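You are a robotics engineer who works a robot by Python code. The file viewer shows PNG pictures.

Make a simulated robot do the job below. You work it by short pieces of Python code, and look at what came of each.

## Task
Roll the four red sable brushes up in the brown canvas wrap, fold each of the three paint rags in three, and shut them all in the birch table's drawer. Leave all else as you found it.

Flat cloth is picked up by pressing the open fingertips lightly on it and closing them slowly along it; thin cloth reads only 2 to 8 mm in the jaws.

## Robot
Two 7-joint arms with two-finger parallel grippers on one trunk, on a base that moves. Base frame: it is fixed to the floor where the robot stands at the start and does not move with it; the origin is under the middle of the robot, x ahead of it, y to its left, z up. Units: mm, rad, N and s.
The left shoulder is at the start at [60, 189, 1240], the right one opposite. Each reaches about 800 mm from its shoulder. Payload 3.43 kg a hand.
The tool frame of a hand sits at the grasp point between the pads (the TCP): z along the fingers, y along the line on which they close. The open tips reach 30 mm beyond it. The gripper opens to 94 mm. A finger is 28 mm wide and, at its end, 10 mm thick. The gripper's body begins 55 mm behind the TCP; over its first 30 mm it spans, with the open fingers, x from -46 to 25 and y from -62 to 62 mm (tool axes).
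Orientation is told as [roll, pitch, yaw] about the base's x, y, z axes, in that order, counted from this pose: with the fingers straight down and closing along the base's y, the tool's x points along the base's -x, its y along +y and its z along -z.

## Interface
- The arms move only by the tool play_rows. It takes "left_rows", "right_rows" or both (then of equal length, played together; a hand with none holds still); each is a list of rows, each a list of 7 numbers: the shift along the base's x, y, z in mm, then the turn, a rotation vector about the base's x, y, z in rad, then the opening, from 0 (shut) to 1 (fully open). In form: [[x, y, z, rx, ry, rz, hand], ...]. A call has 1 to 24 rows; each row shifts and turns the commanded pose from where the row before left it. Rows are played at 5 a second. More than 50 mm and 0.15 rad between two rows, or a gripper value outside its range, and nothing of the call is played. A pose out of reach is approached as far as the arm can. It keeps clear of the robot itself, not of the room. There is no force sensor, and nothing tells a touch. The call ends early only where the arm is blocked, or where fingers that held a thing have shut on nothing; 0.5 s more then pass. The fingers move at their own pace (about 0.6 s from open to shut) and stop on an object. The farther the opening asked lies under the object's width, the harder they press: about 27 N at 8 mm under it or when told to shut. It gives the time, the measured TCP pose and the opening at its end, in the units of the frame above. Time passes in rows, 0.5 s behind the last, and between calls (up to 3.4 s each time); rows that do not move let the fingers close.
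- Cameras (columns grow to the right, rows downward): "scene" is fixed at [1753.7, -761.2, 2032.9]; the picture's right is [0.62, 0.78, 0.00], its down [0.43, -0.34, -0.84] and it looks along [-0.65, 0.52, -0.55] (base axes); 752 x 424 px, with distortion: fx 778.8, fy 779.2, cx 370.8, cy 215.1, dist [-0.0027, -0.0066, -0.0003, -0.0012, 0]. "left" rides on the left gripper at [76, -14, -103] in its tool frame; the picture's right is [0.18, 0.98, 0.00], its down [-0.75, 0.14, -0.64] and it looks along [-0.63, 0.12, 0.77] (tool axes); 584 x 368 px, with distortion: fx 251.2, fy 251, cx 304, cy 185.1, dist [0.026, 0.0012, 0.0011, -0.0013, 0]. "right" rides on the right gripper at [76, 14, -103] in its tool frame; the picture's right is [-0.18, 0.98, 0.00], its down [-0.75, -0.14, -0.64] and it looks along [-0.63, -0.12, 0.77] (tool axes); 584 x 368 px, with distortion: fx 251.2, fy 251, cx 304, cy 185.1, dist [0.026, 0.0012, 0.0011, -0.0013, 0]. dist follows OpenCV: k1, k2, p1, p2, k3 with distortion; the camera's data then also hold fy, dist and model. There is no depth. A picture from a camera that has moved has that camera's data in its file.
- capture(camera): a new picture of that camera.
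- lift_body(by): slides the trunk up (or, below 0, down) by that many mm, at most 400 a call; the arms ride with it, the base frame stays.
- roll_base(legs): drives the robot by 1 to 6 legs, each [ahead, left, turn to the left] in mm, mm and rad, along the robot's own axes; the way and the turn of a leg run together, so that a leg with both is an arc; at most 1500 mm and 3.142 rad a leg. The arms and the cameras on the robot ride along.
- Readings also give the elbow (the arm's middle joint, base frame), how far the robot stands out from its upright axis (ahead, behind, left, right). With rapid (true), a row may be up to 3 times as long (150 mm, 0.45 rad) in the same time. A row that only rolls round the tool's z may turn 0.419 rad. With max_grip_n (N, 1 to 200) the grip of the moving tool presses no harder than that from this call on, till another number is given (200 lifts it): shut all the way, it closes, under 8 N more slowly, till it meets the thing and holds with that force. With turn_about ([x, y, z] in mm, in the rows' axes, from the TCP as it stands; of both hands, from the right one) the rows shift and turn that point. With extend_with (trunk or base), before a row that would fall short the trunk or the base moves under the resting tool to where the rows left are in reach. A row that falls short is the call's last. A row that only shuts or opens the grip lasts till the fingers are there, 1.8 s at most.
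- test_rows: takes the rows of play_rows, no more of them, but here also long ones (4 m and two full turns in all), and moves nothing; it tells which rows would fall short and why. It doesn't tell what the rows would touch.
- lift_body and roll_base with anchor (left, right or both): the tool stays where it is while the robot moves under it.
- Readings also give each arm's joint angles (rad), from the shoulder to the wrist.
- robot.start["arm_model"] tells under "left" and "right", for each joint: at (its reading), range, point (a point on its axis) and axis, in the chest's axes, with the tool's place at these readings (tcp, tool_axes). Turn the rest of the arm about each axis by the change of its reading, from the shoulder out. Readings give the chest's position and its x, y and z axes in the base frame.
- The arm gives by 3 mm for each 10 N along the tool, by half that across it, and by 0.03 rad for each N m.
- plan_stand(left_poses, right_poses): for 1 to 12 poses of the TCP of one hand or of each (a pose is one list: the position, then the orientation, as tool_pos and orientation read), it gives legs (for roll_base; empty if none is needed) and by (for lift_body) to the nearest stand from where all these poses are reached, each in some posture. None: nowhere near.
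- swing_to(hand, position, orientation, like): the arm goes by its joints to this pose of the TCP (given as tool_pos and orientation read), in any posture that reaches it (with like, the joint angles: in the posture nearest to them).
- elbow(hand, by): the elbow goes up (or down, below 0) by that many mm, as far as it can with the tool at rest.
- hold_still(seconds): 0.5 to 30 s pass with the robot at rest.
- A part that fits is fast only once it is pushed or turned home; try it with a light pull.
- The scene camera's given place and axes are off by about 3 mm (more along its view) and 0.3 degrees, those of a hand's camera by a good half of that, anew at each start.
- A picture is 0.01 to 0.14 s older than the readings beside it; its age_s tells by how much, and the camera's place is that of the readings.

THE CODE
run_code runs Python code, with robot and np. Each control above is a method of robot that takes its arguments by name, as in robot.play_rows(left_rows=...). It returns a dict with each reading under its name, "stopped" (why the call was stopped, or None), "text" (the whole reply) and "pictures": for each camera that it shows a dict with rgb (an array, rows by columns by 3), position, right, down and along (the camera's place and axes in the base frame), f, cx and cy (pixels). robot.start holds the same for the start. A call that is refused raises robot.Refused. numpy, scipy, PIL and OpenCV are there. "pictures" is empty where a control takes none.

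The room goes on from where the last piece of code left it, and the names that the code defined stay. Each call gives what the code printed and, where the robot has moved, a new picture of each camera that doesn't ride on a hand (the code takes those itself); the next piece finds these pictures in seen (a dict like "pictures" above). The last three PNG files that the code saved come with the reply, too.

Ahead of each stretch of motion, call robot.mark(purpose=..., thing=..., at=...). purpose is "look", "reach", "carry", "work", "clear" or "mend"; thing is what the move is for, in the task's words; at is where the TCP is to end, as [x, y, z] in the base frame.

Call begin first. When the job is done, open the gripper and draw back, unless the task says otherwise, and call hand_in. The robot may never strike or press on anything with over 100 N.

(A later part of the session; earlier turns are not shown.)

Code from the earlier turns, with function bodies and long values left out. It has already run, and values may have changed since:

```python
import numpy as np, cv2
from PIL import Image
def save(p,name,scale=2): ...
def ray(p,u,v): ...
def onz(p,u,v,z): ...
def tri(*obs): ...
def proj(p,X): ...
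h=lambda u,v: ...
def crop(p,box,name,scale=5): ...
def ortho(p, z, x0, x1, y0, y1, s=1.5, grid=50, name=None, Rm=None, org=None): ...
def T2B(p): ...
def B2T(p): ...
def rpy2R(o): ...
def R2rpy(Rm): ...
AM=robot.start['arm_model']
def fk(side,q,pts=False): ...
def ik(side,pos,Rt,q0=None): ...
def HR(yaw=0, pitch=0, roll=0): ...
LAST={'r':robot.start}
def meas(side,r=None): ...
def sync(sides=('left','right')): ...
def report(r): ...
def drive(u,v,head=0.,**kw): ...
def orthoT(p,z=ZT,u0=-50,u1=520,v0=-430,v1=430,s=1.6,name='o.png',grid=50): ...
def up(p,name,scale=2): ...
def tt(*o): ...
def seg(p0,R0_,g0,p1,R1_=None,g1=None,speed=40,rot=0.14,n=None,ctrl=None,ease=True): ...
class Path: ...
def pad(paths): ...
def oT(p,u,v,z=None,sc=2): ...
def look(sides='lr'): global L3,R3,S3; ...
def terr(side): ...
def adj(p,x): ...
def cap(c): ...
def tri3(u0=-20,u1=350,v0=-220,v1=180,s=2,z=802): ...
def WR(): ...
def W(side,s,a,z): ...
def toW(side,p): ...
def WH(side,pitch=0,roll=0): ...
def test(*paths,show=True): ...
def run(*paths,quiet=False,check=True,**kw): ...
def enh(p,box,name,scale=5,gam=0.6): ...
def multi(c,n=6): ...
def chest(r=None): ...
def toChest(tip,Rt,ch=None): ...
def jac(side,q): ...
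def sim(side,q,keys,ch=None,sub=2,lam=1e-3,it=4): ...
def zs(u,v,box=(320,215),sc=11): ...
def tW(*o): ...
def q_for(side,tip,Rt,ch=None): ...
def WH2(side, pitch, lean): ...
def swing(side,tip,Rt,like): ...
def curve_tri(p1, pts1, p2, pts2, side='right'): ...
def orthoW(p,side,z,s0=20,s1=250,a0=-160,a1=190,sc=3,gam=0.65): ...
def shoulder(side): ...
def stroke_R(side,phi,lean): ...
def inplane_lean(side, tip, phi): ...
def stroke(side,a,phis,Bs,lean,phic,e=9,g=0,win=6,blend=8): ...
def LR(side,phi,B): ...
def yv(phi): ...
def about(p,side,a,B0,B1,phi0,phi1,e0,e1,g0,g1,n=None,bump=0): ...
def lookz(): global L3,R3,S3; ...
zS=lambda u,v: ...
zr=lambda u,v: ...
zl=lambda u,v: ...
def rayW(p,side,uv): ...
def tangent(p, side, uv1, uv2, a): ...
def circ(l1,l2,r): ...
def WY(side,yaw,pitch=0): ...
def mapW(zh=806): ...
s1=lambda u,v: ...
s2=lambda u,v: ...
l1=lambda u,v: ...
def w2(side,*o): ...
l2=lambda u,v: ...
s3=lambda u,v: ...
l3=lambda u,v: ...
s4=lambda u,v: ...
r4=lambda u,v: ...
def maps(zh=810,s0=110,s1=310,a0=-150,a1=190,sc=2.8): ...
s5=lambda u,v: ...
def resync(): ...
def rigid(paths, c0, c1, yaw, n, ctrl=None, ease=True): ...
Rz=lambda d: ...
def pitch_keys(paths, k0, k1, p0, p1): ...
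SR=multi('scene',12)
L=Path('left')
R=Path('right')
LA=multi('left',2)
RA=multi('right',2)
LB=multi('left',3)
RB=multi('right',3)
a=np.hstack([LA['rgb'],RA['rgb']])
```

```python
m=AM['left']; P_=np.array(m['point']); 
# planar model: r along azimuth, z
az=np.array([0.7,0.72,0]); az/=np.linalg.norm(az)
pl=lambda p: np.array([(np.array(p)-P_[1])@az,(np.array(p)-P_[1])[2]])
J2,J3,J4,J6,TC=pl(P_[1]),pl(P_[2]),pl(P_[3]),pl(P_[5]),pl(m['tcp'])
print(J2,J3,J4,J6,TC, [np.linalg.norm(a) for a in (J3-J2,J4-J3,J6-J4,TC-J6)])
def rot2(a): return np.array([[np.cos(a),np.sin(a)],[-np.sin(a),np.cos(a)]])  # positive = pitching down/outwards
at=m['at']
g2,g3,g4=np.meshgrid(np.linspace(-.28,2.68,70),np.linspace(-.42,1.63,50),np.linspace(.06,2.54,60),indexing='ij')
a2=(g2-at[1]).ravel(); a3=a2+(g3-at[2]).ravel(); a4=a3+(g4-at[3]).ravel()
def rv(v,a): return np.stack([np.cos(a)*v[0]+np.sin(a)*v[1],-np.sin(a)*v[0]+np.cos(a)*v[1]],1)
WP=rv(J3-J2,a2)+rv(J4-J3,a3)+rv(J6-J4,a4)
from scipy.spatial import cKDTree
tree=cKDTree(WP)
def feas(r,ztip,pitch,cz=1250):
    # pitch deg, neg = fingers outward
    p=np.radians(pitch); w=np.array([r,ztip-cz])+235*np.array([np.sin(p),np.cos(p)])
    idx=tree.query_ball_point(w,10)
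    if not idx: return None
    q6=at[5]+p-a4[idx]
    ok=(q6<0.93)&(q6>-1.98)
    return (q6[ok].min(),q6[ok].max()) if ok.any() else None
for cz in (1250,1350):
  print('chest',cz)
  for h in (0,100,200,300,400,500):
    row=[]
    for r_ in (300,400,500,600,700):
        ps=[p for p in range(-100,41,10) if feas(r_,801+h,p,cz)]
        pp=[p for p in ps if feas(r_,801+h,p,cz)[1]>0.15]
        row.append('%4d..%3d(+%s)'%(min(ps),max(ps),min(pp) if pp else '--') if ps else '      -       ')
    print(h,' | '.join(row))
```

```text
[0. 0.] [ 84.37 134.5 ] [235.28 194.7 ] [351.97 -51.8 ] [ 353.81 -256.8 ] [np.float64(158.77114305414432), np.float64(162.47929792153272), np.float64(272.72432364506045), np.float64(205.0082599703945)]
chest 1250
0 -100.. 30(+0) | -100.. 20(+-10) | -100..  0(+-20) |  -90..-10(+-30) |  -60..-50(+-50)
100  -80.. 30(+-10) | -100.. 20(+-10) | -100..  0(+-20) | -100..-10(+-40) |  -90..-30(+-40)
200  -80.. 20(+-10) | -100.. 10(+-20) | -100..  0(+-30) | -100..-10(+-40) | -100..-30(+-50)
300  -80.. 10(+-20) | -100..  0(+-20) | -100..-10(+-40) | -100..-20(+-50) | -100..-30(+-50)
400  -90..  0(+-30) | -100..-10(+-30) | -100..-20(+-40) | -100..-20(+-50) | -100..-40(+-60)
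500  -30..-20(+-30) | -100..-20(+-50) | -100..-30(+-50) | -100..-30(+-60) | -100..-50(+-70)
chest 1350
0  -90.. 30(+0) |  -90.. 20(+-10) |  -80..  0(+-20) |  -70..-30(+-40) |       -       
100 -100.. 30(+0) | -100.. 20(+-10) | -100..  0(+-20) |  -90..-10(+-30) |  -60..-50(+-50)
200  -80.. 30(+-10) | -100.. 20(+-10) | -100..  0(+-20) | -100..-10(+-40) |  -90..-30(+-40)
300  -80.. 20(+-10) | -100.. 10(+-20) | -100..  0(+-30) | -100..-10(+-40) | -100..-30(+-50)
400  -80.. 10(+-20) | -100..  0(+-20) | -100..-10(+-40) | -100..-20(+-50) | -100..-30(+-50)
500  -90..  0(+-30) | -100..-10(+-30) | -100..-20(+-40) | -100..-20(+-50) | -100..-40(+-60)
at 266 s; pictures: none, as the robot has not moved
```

```python
la=lambda u,v:(LA,*zs(u,v,(380,20),6)); lb=lambda u,v:(LB,*zs(u,v,(250,0),6)); sb=lambda u,v:(SR,*zs(u,v,(430,256),13))
print('A',tt(la(85,815),lb(92,825),sb(105,372)))
print('A(L only)',tt(la(85,815),lb(92,825)))
print('stripe end',tt(la(205,750),sb(220,350)))
print('lobe tip',tt(la(530,800),lb(442,790),sb(475,275)))
print('lobe corner',tt(la(312,422),lb(218,385)))
print('lobe stripe end',tt(la(440,582),lb(246,540)))
print('pleat',tt(la(235,630),lb(195,640),sb(280,240)))
print('rim spot',tt(la(935,905),lb(960,920)))
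ra=lambda u,v:(RA,*zs(u,v,(0,0),6)); rb=lambda u,v:(RB,*zs(u,v,(60,0),3)); sg=lambda u,v:(SR,*zs(u,v,(368,292),11))
print('green up corner',tt(ra(1022,660),rb(753,220),sg(110,460)))
print('green left',tt(ra(1080,1128),rb(778,493),sg(390,100)))
print('green rim corner',B2T(onz(*ra(235,0),803)))
```

```text
A (array([339.75, -46.03, 820.38]), [0.4, 1.4, 1.8])
A(L only) (array([340.92, -46.46, 818.81]), [0.2, 0.2])
stripe end (array([354.11, -27.24, 822.28]), [2.1, 2.1])
lobe tip (array([399.23, -10.38, 851.41]), [0.2, 1.7, 1.7])
lobe corner (array([353.66,  32.74, 804.36]), [0.8, 0.8])
lobe stripe end (array([361.92,  24.15, 849.64]), [0.6, 0.6])
pleat (array([350.22,  -0.65, 827.94]), [3.6, 5.8, 3.4])
rim spot (array([508.61, -27.44, 832.32]), [0.3, 0.3])
green up corner (array([ 337.95, -283.29,  822.06]), [4.5, 3.7, 3.8])
green left (array([ 346.24, -207.14,  870.09]), [1.8, 1.9, 3.6])
green rim corner [ 407.38 -383.61  803.  ]
at 266 s; pictures: none, as the robot has not moved
```

```python
def HA(side,az=0,tilt=0,spin=0):
    # fingers lean 'tilt' deg from vertical towards azimuth az (T frame); spin 0 = closing in the plane of the lean, camera outboard
    return Rz(az)@HR((-90 if side=='left' else 90)+spin,-tilt,0)
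L=Path('left'); R=Path('right')
RR=HA('right',25,30)
R.to([305,-68,858],RR,36,n=8,ctrl=[[310,-160,930]])
L.to([330,150,950],HR(-90,-15,0),50,n=8)
print(test(L,R))
for s,P in (('left',L),('right',R)):
    print(s,np.round(sim(s,LAST['r'][s+'_joint angles'],P.k)[[0,3,5,-1]],2))
```

```text
every row is in reach
True
left [[-0.13  0.95  0.3   1.15 -0.    0.71 -1.43  0.  ]
 [-0.04  0.79  0.42  1.34 -0.01  0.46 -1.52  0.  ]
 [ 0.04  0.7   0.48  1.45  0.03  0.31 -1.64  0.  ]
 [ 0.1   0.64  0.54  1.51  0.15  0.19 -1.82  0.  ]]
right [[-0.    0.96  0.08  1.53  0.03  0.5  -1.65  0.  ]
 [-0.19  0.85  0.29  1.66  0.41  0.08 -2.    0.  ]
 [-0.34  0.55  1.09  1.08  0.78  0.02 -2.34  0.  ]
 [-0.43  0.51  1.59  0.51  0.8   0.   -2.38  0.  ]]
at 266 s; pictures: scene
```

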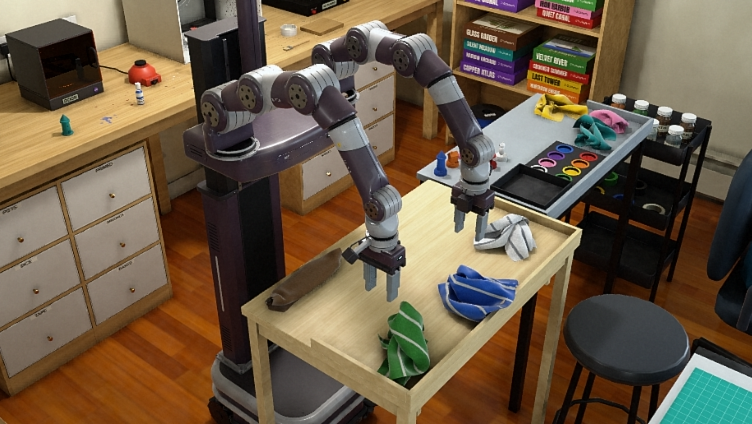

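```python
robot.mark(purpose='reach',thing='blue paint rag',at=T2B([335,-50,845]).tolist())
r=drive(-290,5)
resync()
L=Path('left'); R=Path('right')
RR=HA('right',20,27)
R.to([308,-62,858],RR,36,n=7,ctrl=[[290,-110,920]])
for s,P in (('right',R),):
    q=sim(s,LAST['r'][s+'_joint angles'],P.k); print(s,np.round(q[[0,3,5,-1]],2))
if q[:,5].min()>0.1:
    r=run(R,max_grip_n=18)
    RC=multi('right',3); enh(RC,(120,0,520,230),'r.png',3,gam=0.6)
    LC=multi('left',3); enh(LC,(184,0,584,230),'l.png',3,gam=0.6)
```

```text
left tip [274.98 113.22 948.9 ] err [0. 0. 0.] 0.0deg gap 49.7 q [-0.15, 1.0, 0.27, 1.09, 0.0, 0.79, -1.41]
right tip [ 251.52 -202.34  950.  ] err [0. 0. 0.] 0.0deg gap 50.2 q [0.04, 1.01, 0.04, 1.44, 0.0, 0.64, -1.61]
t 267.9 stopped None chest z 1250.4
robot T [-291.09   -1.04    0.  ] 0.004
right [[ 0.    1.01  0.06  1.46  0.03  0.54 -1.65  0.  ]
 [-0.12  1.07  0.12  1.45  0.16  0.24 -1.8   0.  ]
 [-0.18  1.06  0.38  1.23  0.67  0.09 -2.34  0.  ]
 [-0.2   0.96  0.76  0.9   0.87  0.09 -2.57  0.  ]]
at 268 s; pictures: scene
```

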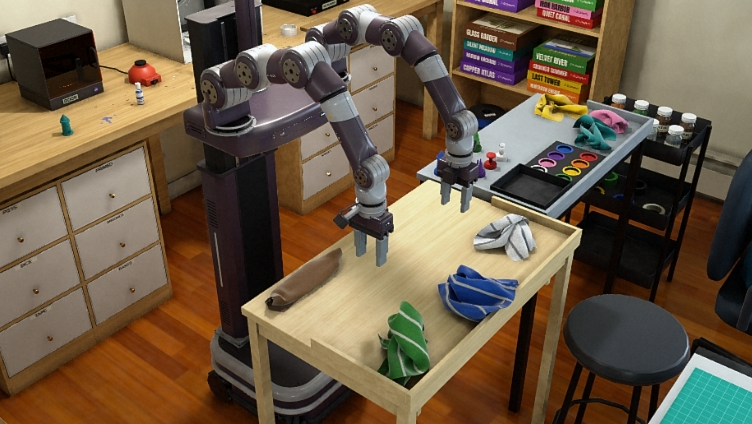

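```python
R=Path('right')
RR=HA('right',45,30)
R.to([316,-72,856],RR,36,n=8,ctrl=[[280,-130,920]])
q=sim('right',LAST['r']['right_joint angles'],R.k); print(np.round(q[[0,3,5,-1]],2))
if q[:,5].min()>0.15:
    r=run(R,max_grip_n=18)
    RC=multi('right',3); enh(RC,(120,0,520,230),'r.png',3,gam=0.6)
    LC=multi('left',3); enh(LC,(184,0,584,230),'l.png',3,gam=0.6)
```

```text
[[ 0.02  1.01  0.06  1.46  0.06  0.54 -1.74  0.  ]
 [-0.04  1.05  0.14  1.43  0.45  0.31 -2.33  0.  ]
 [-0.07  1.08  0.32  1.24  0.93  0.28 -2.95  0.  ]
 [-0.07  0.98  1.15  0.22  0.75  0.5  -2.91  0.  ]]
left tip [274.88 113.24 949.1 ] err [-0.1   0.02  1.2 ] 0.0deg gap 49.7 q [-0.15, 0.97, 0.26, 1.1, 0.0, 0.8, -1.41]
right tip [315.28 -71.71 857.4 ] err [-0.72  0.29  1.4 ] 0.1deg gap 36.2 q [-0.07, 0.92, 1.04, 0.47, 0.86, 0.45, -3.03]
t 269.9 stopped None chest z 1240.4
at 270 s; pictures: scene, r.png, l.png
```

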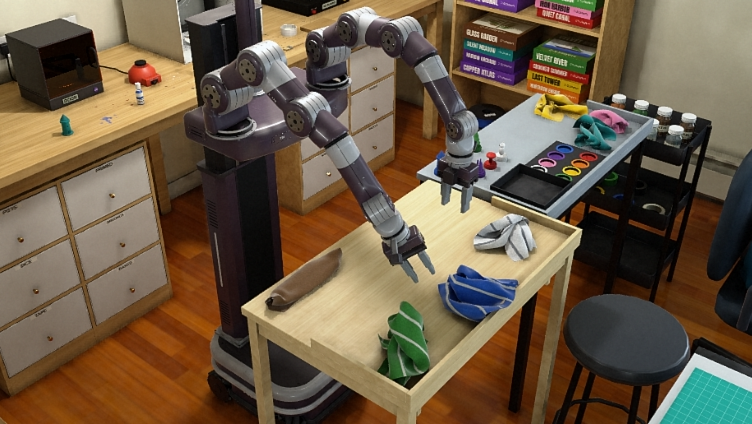

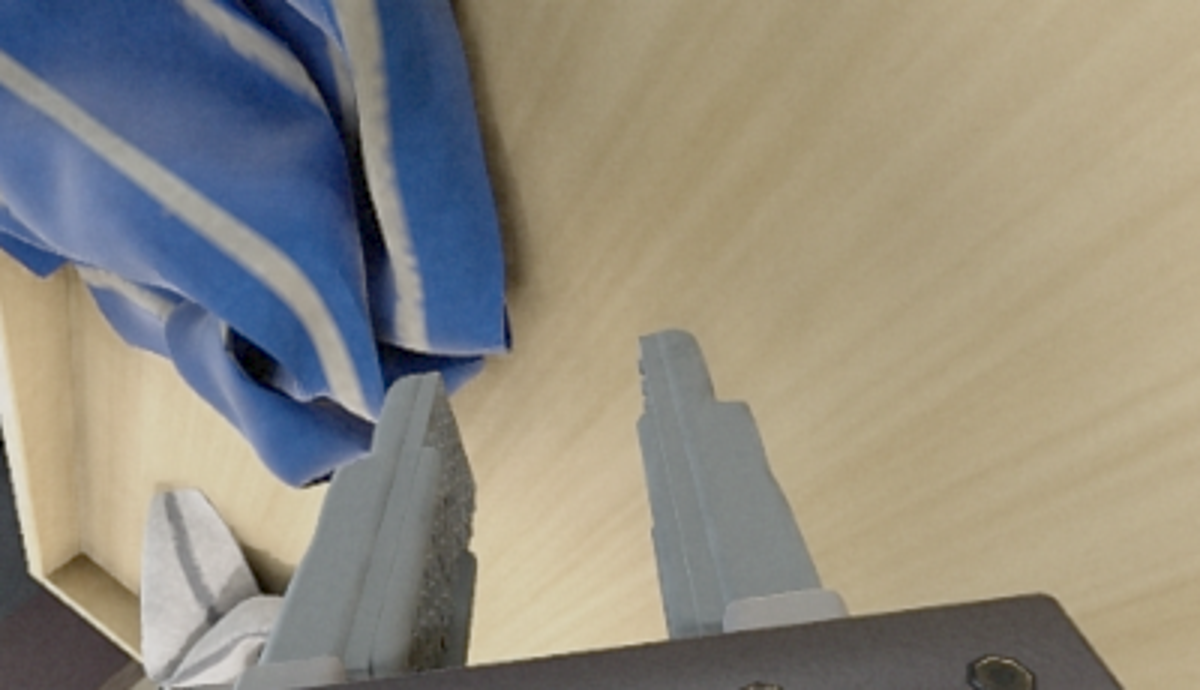

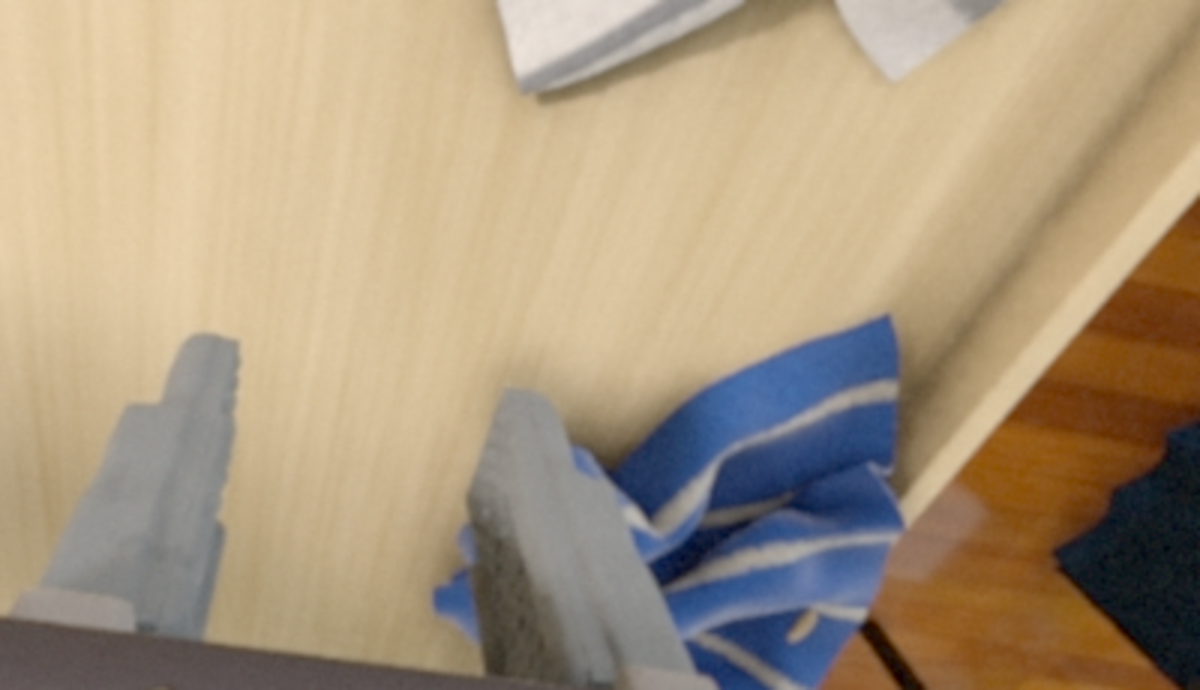

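```python
RC=multi('right',6); enh(RC,(170,0,330,175),'r.png',7,gam=0.5)
LC=multi('left',5); enh(LC,(370,85,510,230),'l.png',7,gam=0.55)
SC=multi('scene',8); enh(SC,(415,250,530,330),'s.png',11,gam=0.6)
```

```text
at 270 s; pictures: r.png, l.png, s.png
```

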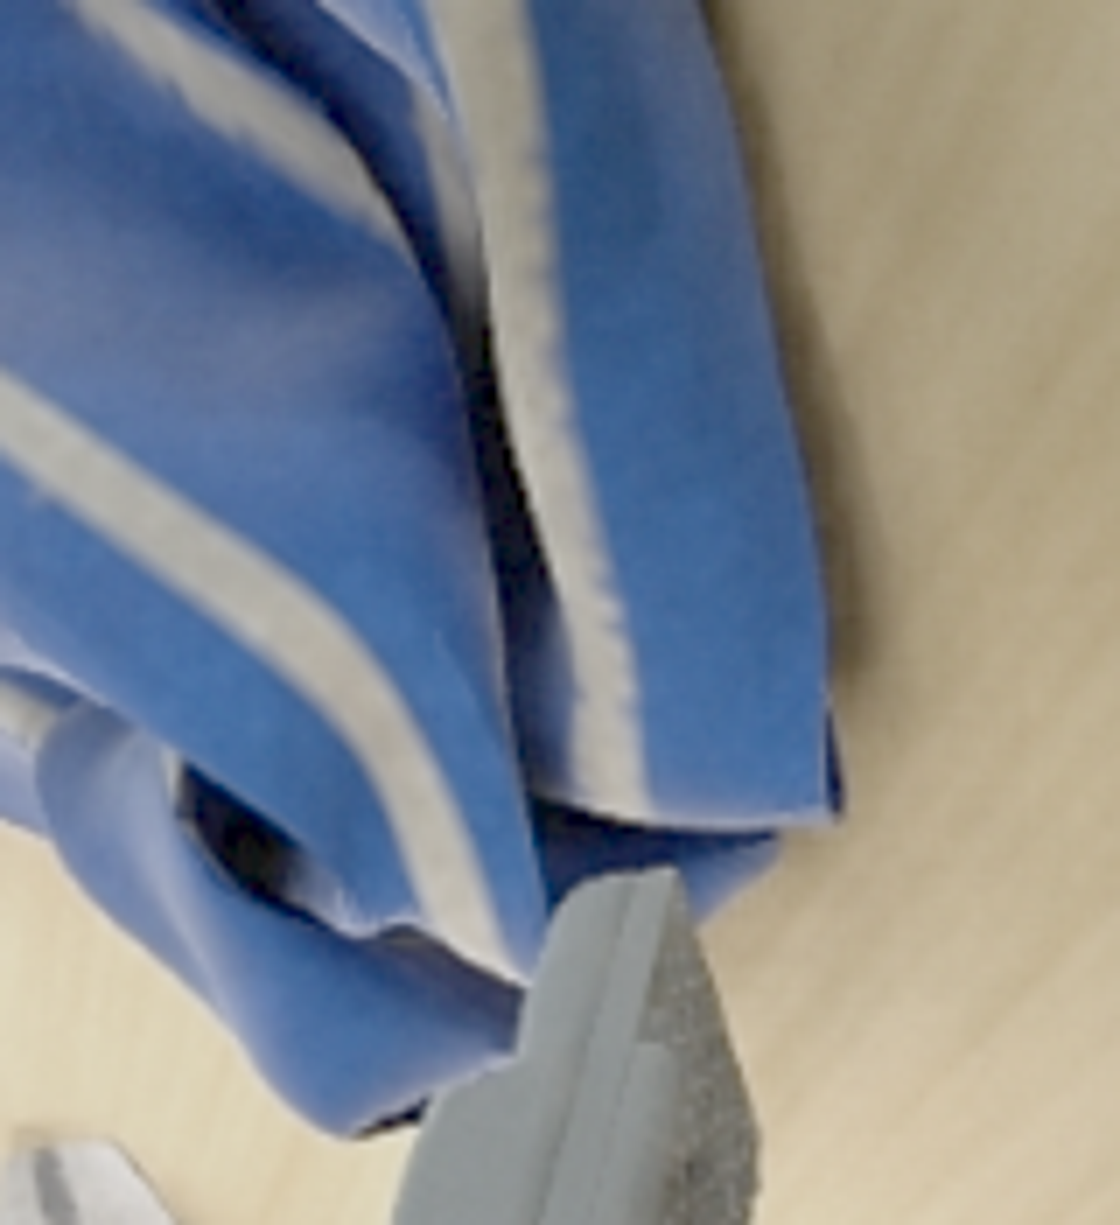

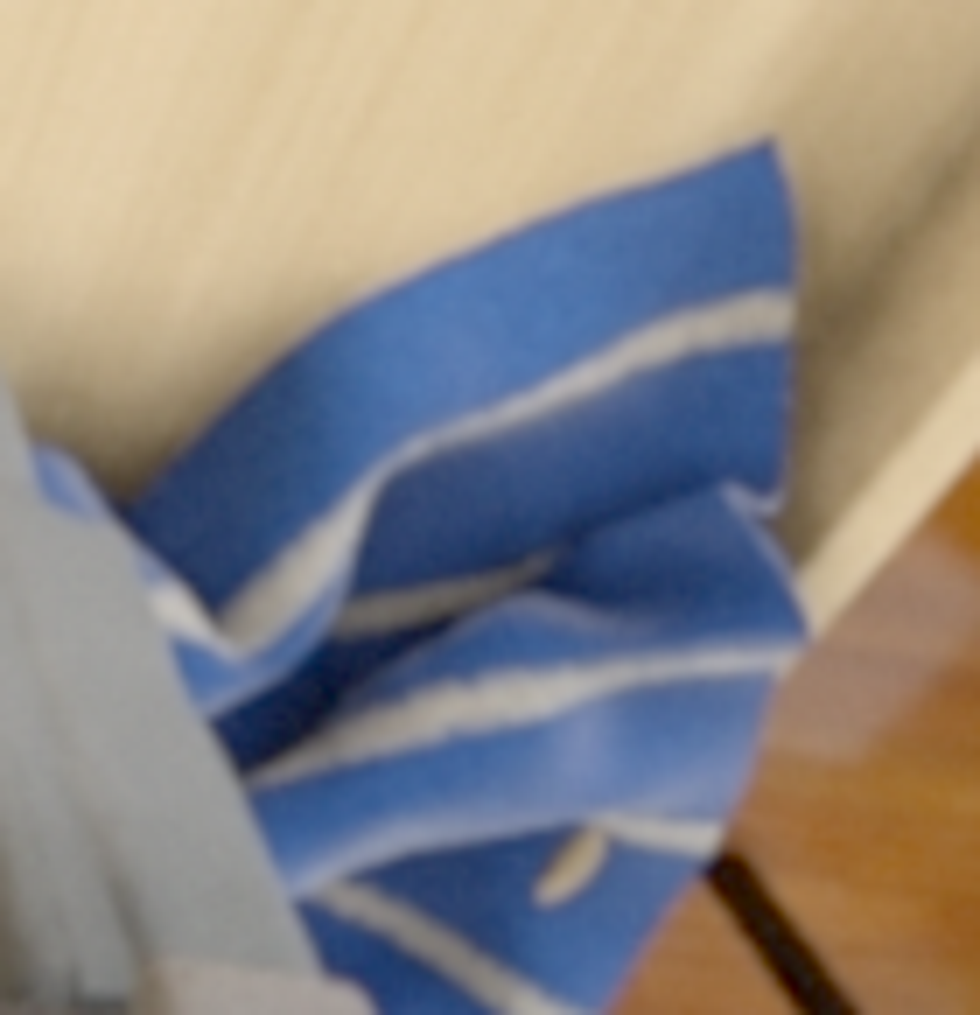

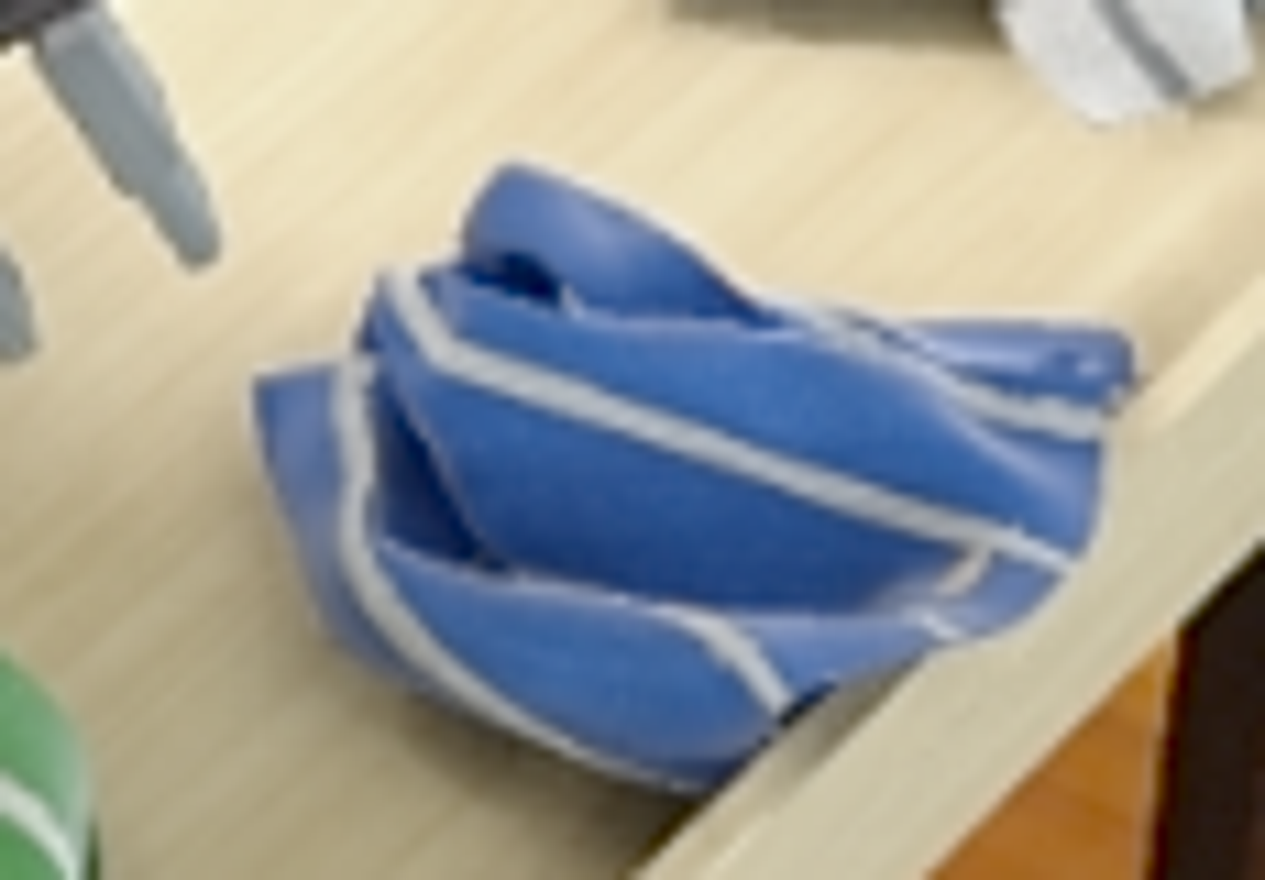

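```python
lc=lambda u,v:(LC,*zs(u,v,(370,85),7)); sc=lambda u,v:(SC,*zs(u,v,(415,250),11))
print('D',tt(lc(775,137),sc(1130,340)))
print('s1 end',tt(lc(793,312),lb(1175,180)),tt(lc(793,312),lb(1175,180),sc(1120,395)))
print('s3 end',tt(lc(795,658),lb(1188,585)))
print('s4 end',tt(lc(720,840),lb(1132,835),la(1148,832)))
print('s5 end',tt(lb(1010,1075),la(968,1052)))
print('s6 end',tt(la(745,1200),sc(790,712)))
def mark_pts(p,pts,box,sc_,name,gam=0.6):
    a=p['rgb'][box[1]:box[3],box[0]:box[2]].astype(float)/255
    im=np.array(Image.fromarray((a**gam*255).astype(np.uint8)).resize(((box[2]-box[0])*sc_,(box[3]-box[1])*sc_),Image.BICUBIC))
    for i,X in enumerate(pts):
        u,v=proj(p,T2B(X))[0]; c=(int((u-box[0]+.5)*sc_),int((v-box[1]+.5)*sc_)); cv2.circle(im,c,5,(255,0,0),2); cv2.putText(im,str(i),(c[0]+6,c[1]-6),0,0.7,(255,0,0),2)
    Image.fromarray(im).save(name)
pts=[tt(lc(775,137),sc(1130,340))[0],tt(lc(793,312),lb(1175,180))[0],tt(lc(795,658),lb(1188,585))[0],tt(lc(720,840),lb(1132,835),la(1148,832))[0],tt(lb(1010,1075),la(968,1052))[0]]
mark_pts(SC,pts,(430,250,540,335),11,'s.png')
enh(RC,(0,0,300,200),'r.png',4,gam=0.55)
```

```text
D (array([476.52, 114.48, 801.77]), [0.5, 0.5])
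s1 end (array([493.72,  90.19, 808.8 ]), [0.1, 0.1]) (array([491.45,  89.24, 809.48]), [1.8, 2.2, 3.9])
s3 end (array([512.02,  41.37, 837.51]), [0.3, 0.3])
s4 end (array([528.8 ,  -3.05, 835.57]), [0.4, 0.4, 0.7])
s5 end (array([526.33, -51.88, 846.03]), [0.3, 0.3])
s6 end (array([511.33, -98.96, 848.06]), [0.2, 0.2])
at 270 s; pictures: s.png, r.png
```

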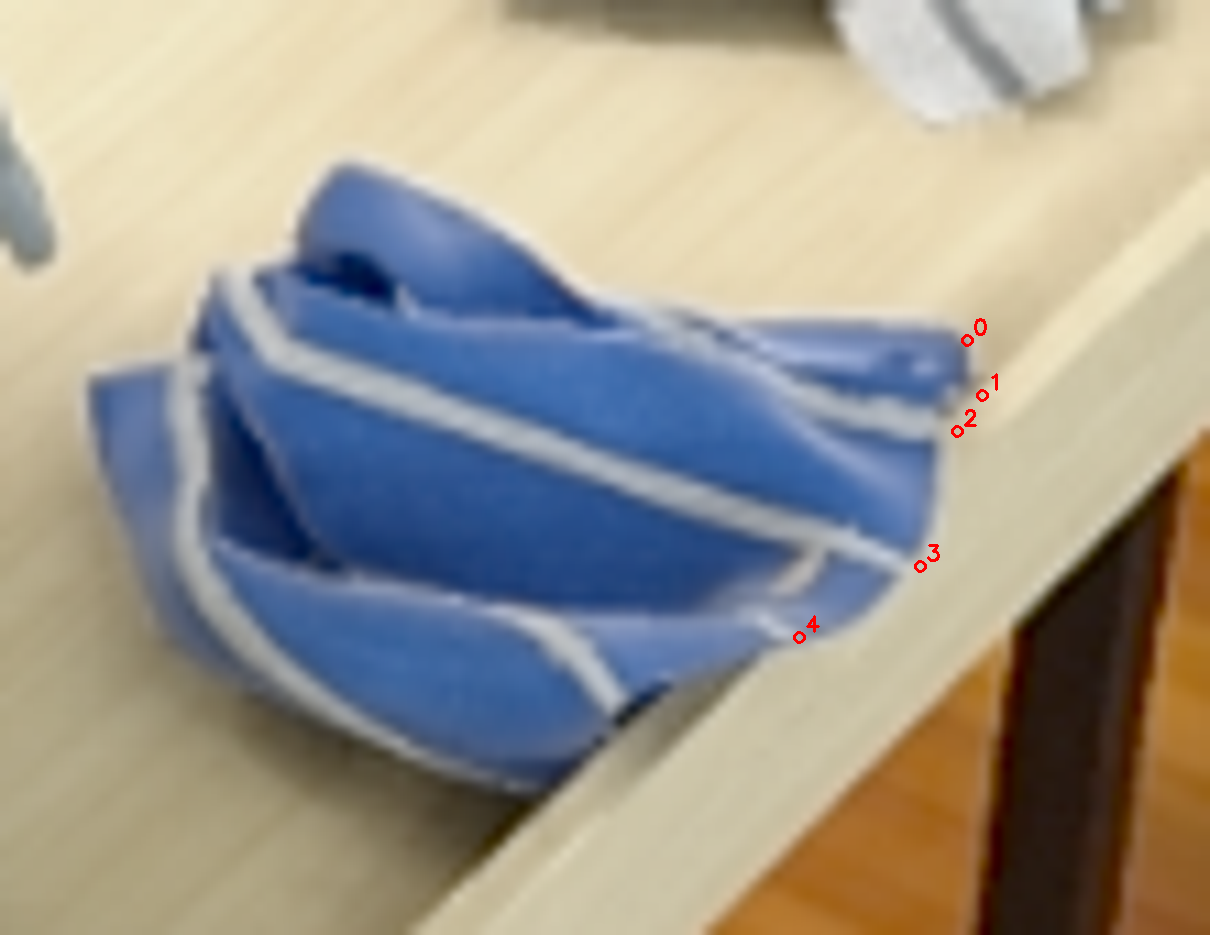

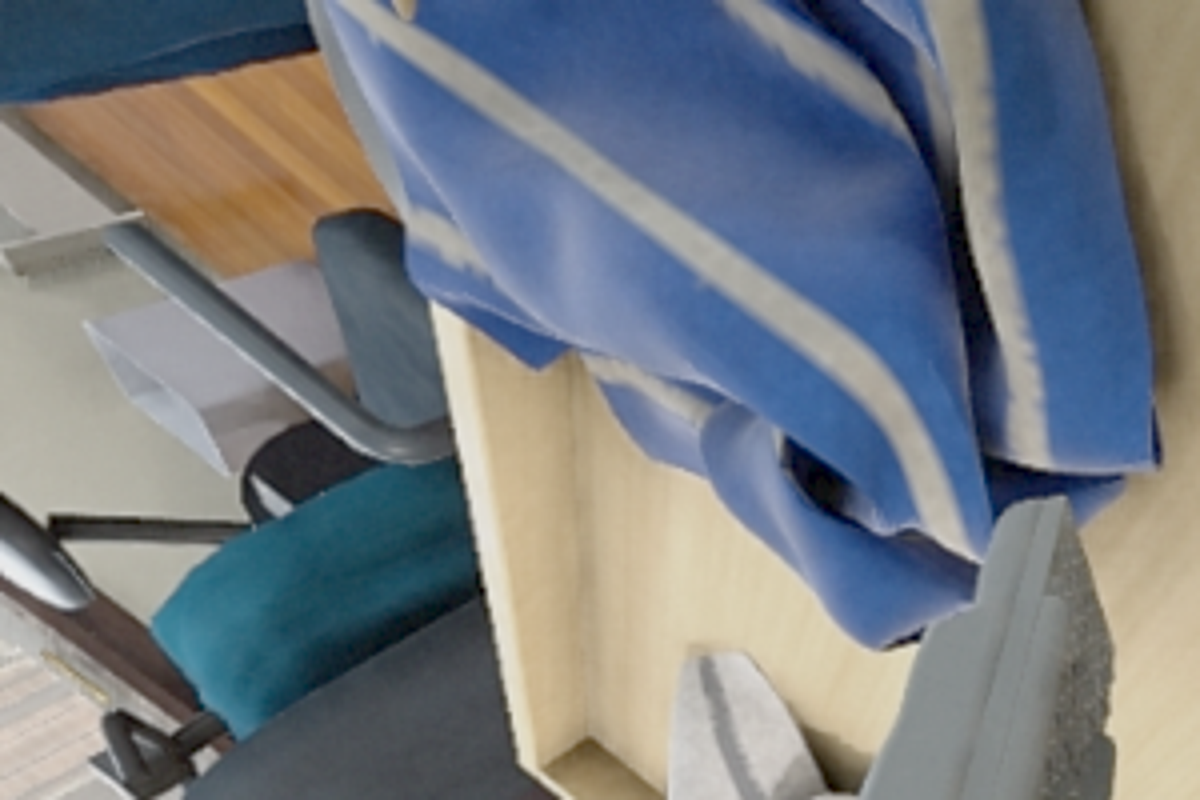

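```python
L=Path('left'); R=Path('right')
RL=HR(-10,-14,0); RR=HR(90,-14,0)
R.to([345,-150,905],RR,50,n=11,ctrl=[[305,-90,900]])
L.to([350,118,880],RL,44,n=11)
for s,P in (('left',L),('right',R)):
    print(s,np.round(sim(s,LAST['r'][s+'_joint angles'],P.k)[[0,3,6,-1]],2))
robot.mark(purpose='reach',thing='blue paint rag',at=T2B([468,112,835]).tolist())
r=run(L,R,max_grip_n=18)
r=drive(-172,0)
resync()
RC=multi('right',3); enh(RC,(60,0,460,230),'r.png',3,gam=0.55)
LC=multi('left',3); enh(LC,(110,0,510,230),'l.png',3,gam=0.6)
```

```text
left [[-0.14  0.99  0.27  1.09  0.02  0.77 -1.31  0.  ]
 [-0.13  1.05  0.27  1.05  0.05  0.69 -0.97  0.  ]
 [-0.12  1.14  0.25  0.96  0.04  0.62 -0.59  0.  ]
 [-0.14  1.24  0.23  0.87 -0.06  0.55  0.01  0.  ]]
right [[-0.08  0.9   1.01  0.54  0.82  0.41 -2.92  0.  ]
 [-0.09  0.85  0.85  0.79  0.6   0.33 -2.51  0.  ]
 [-0.08  0.92  0.62  0.92  0.26  0.36 -2.    0.  ]
 [-0.07  1.06  0.45  0.82 -0.04  0.57 -1.47  0.  ]]
left tip [349.63 117.68 881.12] err [-0.37 -0.32  1.12] 0.3deg gap 43.7 q [-0.14, 1.23, 0.26, 0.86, -0.07, 0.54, 0.03]
right tip [ 344.67 -150.46  906.02] err [-0.33 -0.46  1.02] 0.3deg gap 49.4 q [-0.07, 0.99, 0.67, 0.62, -0.03, 0.62, -1.48]
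t 272.6 stopped None chest z 1246.3
left tip [468.82 116.81 881.22] err [0. 0. 0.] 0.0deg gap 43.7 q [-0.14, 1.23, 0.26, 0.86, -0.07, 0.54, 0.02]
right tip [ 463.29 -151.31  906.3 ] err [0. 0. 0.] 0.0deg gap 49.4 q [-0.07, 0.99, 0.66, 0.62, -0.03, 0.62, -1.48]
t 274.5 stopped None chest z 1246.0
robot T [-175.33    4.89    0.  ] -0.002
at 274 s; pictures: scene, r.png, l.png
```

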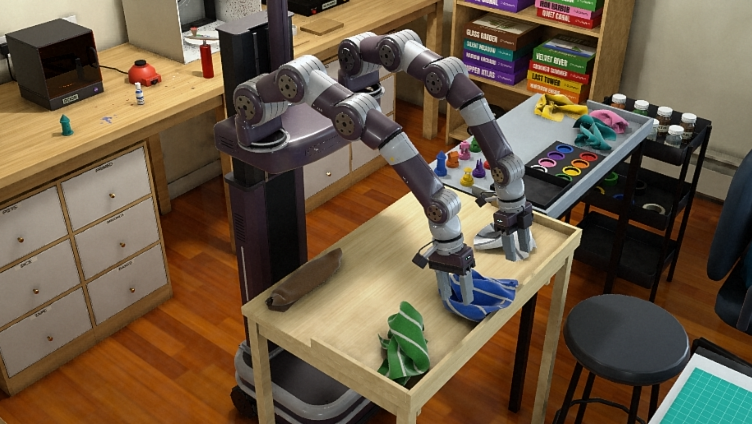

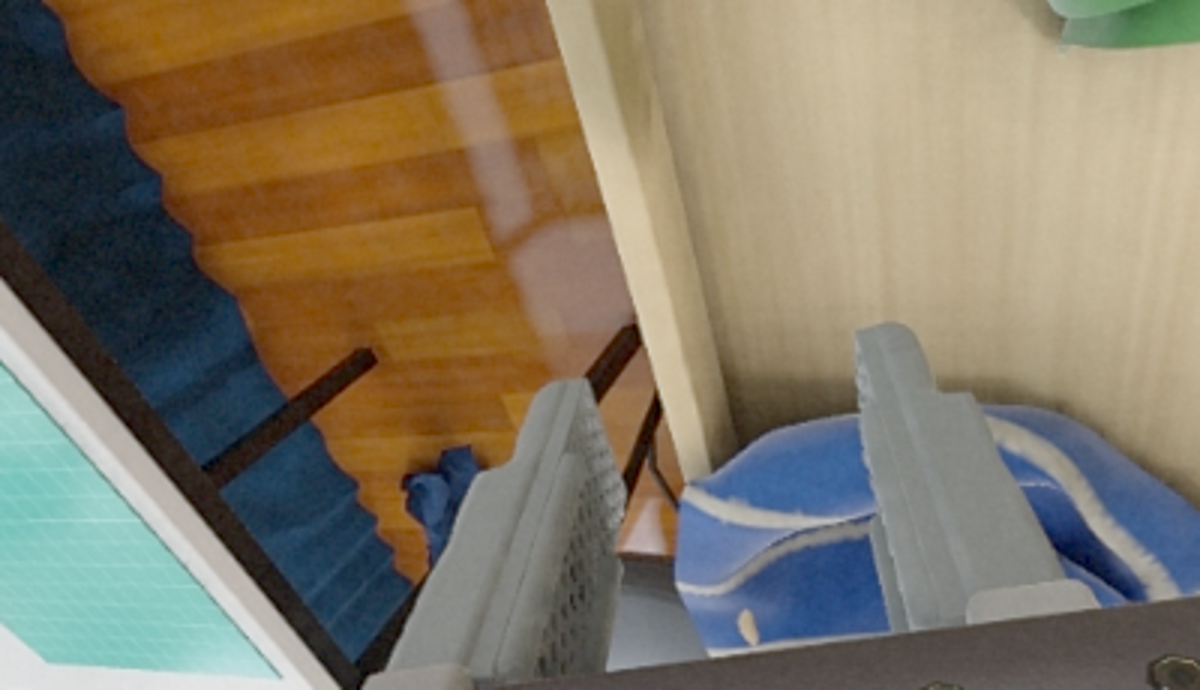

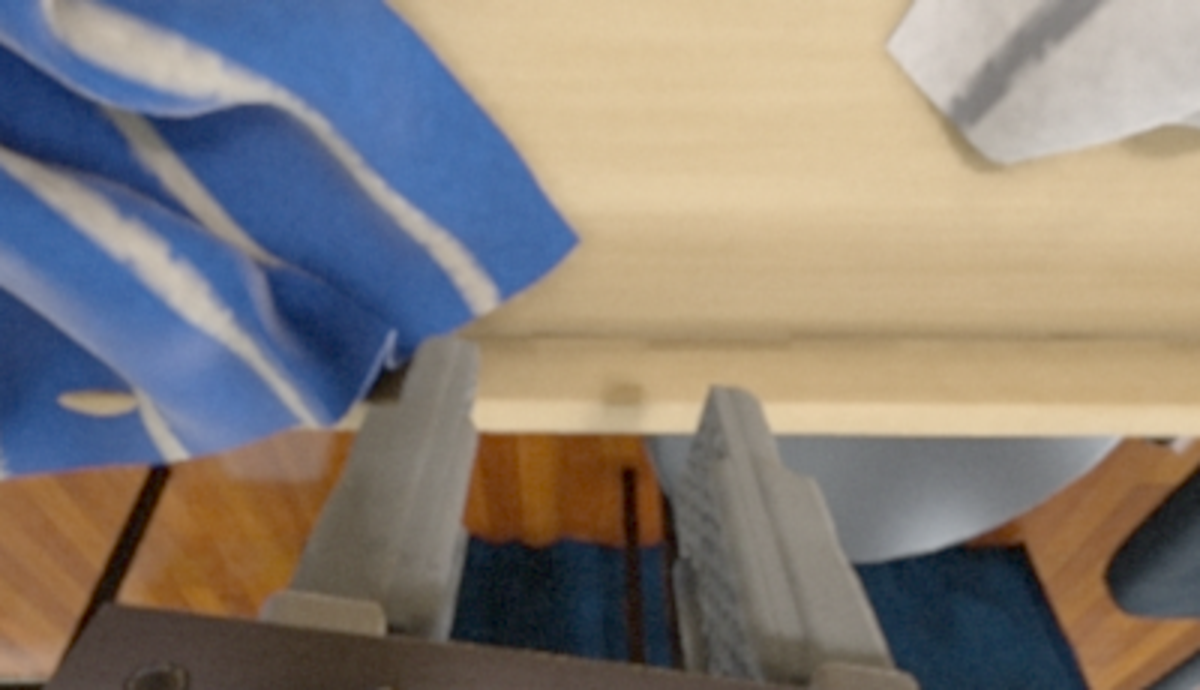

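```python
l3=lambda u,v:(LC,*zs(u,v,(110,0),3))
print('D',B2T(onz(*l3(580,241),804)), tt(l3(580,241),sc(1130,340)))
print('rim foot',B2T(onz(*l3(600,338),804)),B2T(onz(*l3(1100,338),804)))
print('left edge',B2T(onz(*l3(515,150),806)),B2T(onz(*l3(385,0),812)))
print('s1',B2T(onz(*l3(485,308),809)))
print('white',B2T(onz(*l3(888,45),804)),B2T(onz(*l3(1000,165),810)))
```

```text
D [475.45 115.78 804.  ] (array([476.39, 115.29, 801.38]), [0.7, 0.7])
rim foot [506.79 121.99 804.  ] [505.69 271.06 804.  ]
left edge [451.16 100.15 806.  ] [419.91  76.8  812.  ]
s1 [493.08  89.14 809.  ]
white [429.51 182.09 804.  ] [451.87 214.72 810.  ]
at 274 s; pictures: none, as the robot has not moved
```

```python
for pt in (0,-4,-7):
    L=Path('left'); L.to([473,100,803],HR(-12,pt,0),40,n=6)
    print(pt,test(L,show=False),np.round(sim('left',LAST['r']['left_joint angles'],L.k)[-1],2))
```

```text
left hand would fall short: row 4, 5, 6 (row 4: joint 6 at its end (1 is at the shoulder); short by 7.0 mm and 0.017 rad; no clear posture reaches the last pose from here; it does with the base 100.0 mm ahead and 0.0 to the left; it does with the tool turned by [0.0, -0.524, 0.0] rad about the base axes; with extend_with the robot looks for a place from which the rows are in reach)
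0 False [-0.15  1.79 -0.12  0.5   0.    0.95 -0.06 36.3 ]
left hand would fall short: row 5, 6 (row 5: joint 6 at its end (1 is at the shoulder); short by 8.0 mm and 0.017 rad; no clear posture reaches the last pose from here; it does with the base 100.0 mm ahead and 0.0 to the left; it does with the tool turned by [0.0, -0.524, 0.0] rad about the base axes; with extend_with the robot looks for a place from which the rows are in reach)
-4 False [-0.16  1.71 -0.01  0.48 -0.01  0.88 -0.04 22.63]
left hand would fall short: row 6 (row 6: joint 6 at its end (1 is at the shoulder); short by 8.0 mm and 0.017 rad; the last pose is in reach with the trunk moved by -50.0 mm; with extend_with the robot looks for a place from which the rows are in reach)
-7 False [-0.16  1.82 -0.12  0.43 -0.02  0.89 -0.03  8.03]
at 274 s; pictures: scene
```

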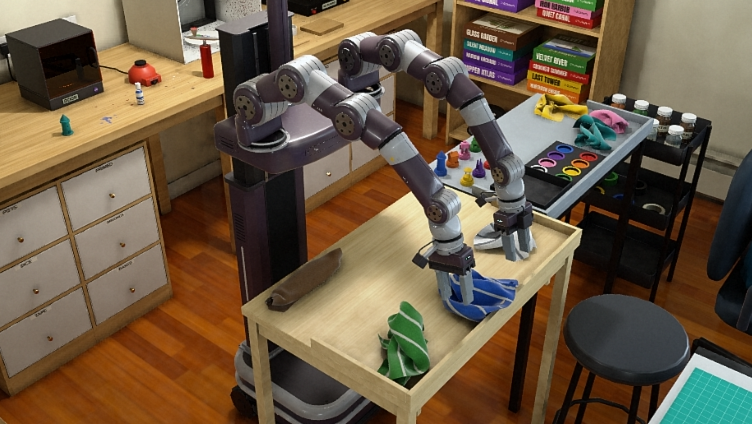

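```python
r=drive(-98,5,anchor='both')
resync()
L=Path('left'); RL=HR(-12,0,0)
L.to([473,101,818],RL,40,n=5,ctrl=[[470,108,850]])
r=run(L,max_grip_n=18)
LC=multi('left',2); enh(LC,(110,0,510,230),'l.png',3,gam=0.6)
l3=lambda u,v:(LC,*zs(u,v,(110,0),3))
```

```text
left tip [468.   115.86 881.22] err [0. 0. 0.] 0.0deg gap 43.7 q [-0.17, 0.93, 0.5, 1.21, -0.16, 0.26, 0.15]
right tip [ 462.05 -152.58  906.52] err [0. 0. 0.] 0.0deg gap 49.4 q [-0.08, 0.64, 0.95, 0.92, -0.06, 0.38, -1.44]
t 276.8 stopped None chest z 1246.1
robot T [-99.51   6.07   0.  ] -0.002
left tip [473.32 101.17 819.1 ] err [0.32 0.17 1.1 ] 0.2deg gap 40.8 q [-0.18, 1.36, 0.25, 0.82, -0.0, 0.71, -0.03]
right tip [ 462.4  -152.57  906.2 ] err [0.35 0.01 0.69] 0.1deg gap 49.4 q [-0.08, 0.65, 0.95, 0.92, -0.06, 0.38, -1.44]
t 278.5 stopped None chest z 1246.2
at 279 s; pictures: scene, l.png
```

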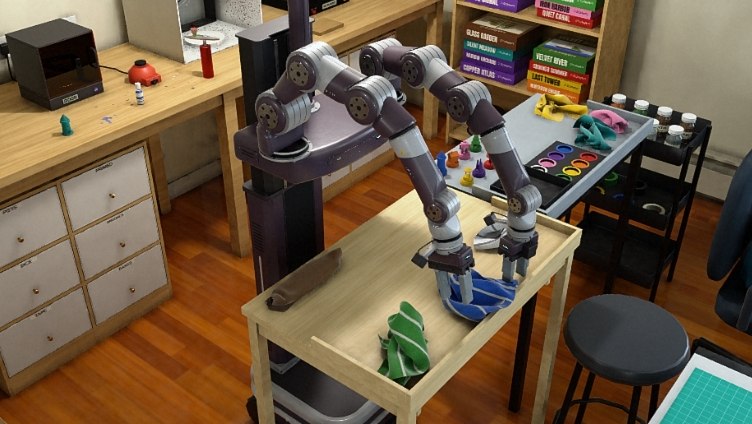

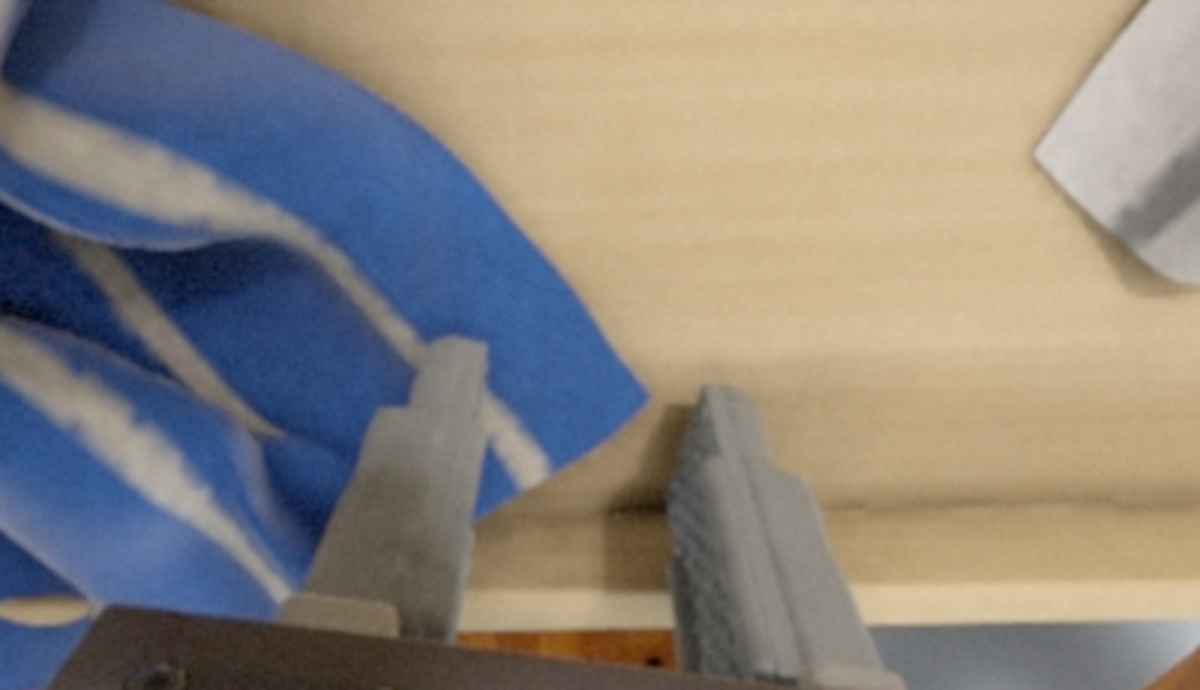

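```python
L=Path('left'); RL=HR(-12,0,-1.5)
L.to([474,102,806],RL,40,n=2).to([474,102,802],RL,40,n=2)
r=run(L,max_grip_n=18)
LC=multi('left',2); enh(LC,(110,0,510,230),'l.png',3,gam=0.6)
```

```text
left tip [474.57 102.02 804.81] err [0.57 0.02 2.81] 0.2deg gap 40.6 q [-0.16, 1.41, 0.24, 0.78, 0.04, 0.7, -0.08]
right tip [ 462.18 -152.62  906.4 ] err [ 0.14 -0.04  0.89] 0.1deg gap 49.4 q [-0.08, 0.65, 0.95, 0.92, -0.06, 0.38, -1.44]
t 279.5 stopped None chest z 1246.3
at 280 s; pictures: scene, l.png
```

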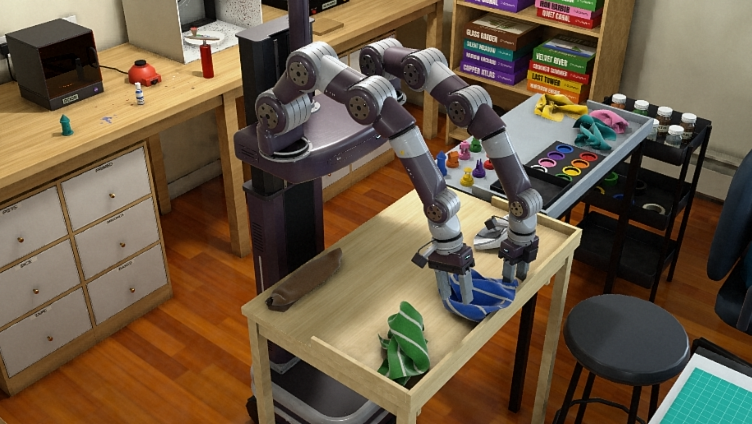

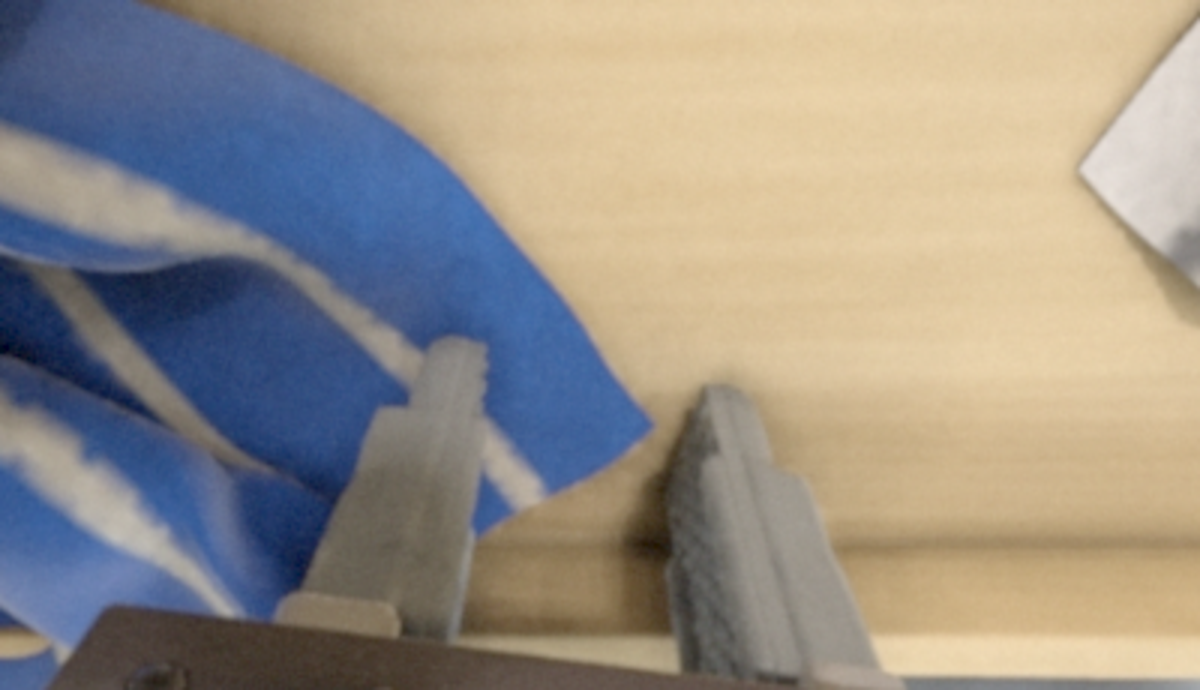

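```python
L=Path('left')
L.to([471.5,90,802],RL,0,n=8,ease=False).wait(2)
try: r=run(L,max_grip_n=18)
except RuntimeError: pass
LC=multi('left',2); enh(LC,(160,30,460,230),'l.png',4,gam=0.6)
```

```text
left tip [473.23  90.4  805.41] err [1.73 0.4  3.41] 0.0deg gap 2.2 q [-0.19, 1.42, 0.23, 0.78, 0.04, 0.71, -0.05]
right tip [ 462.32 -152.45  906.4 ] err [0.28 0.13 0.89] 0.1deg gap 49.4 q [-0.08, 0.65, 0.95, 0.92, -0.06, 0.38, -1.44]
t 281.8 stopped None chest z 1246.0
at 282 s; pictures: scene, l.png
```

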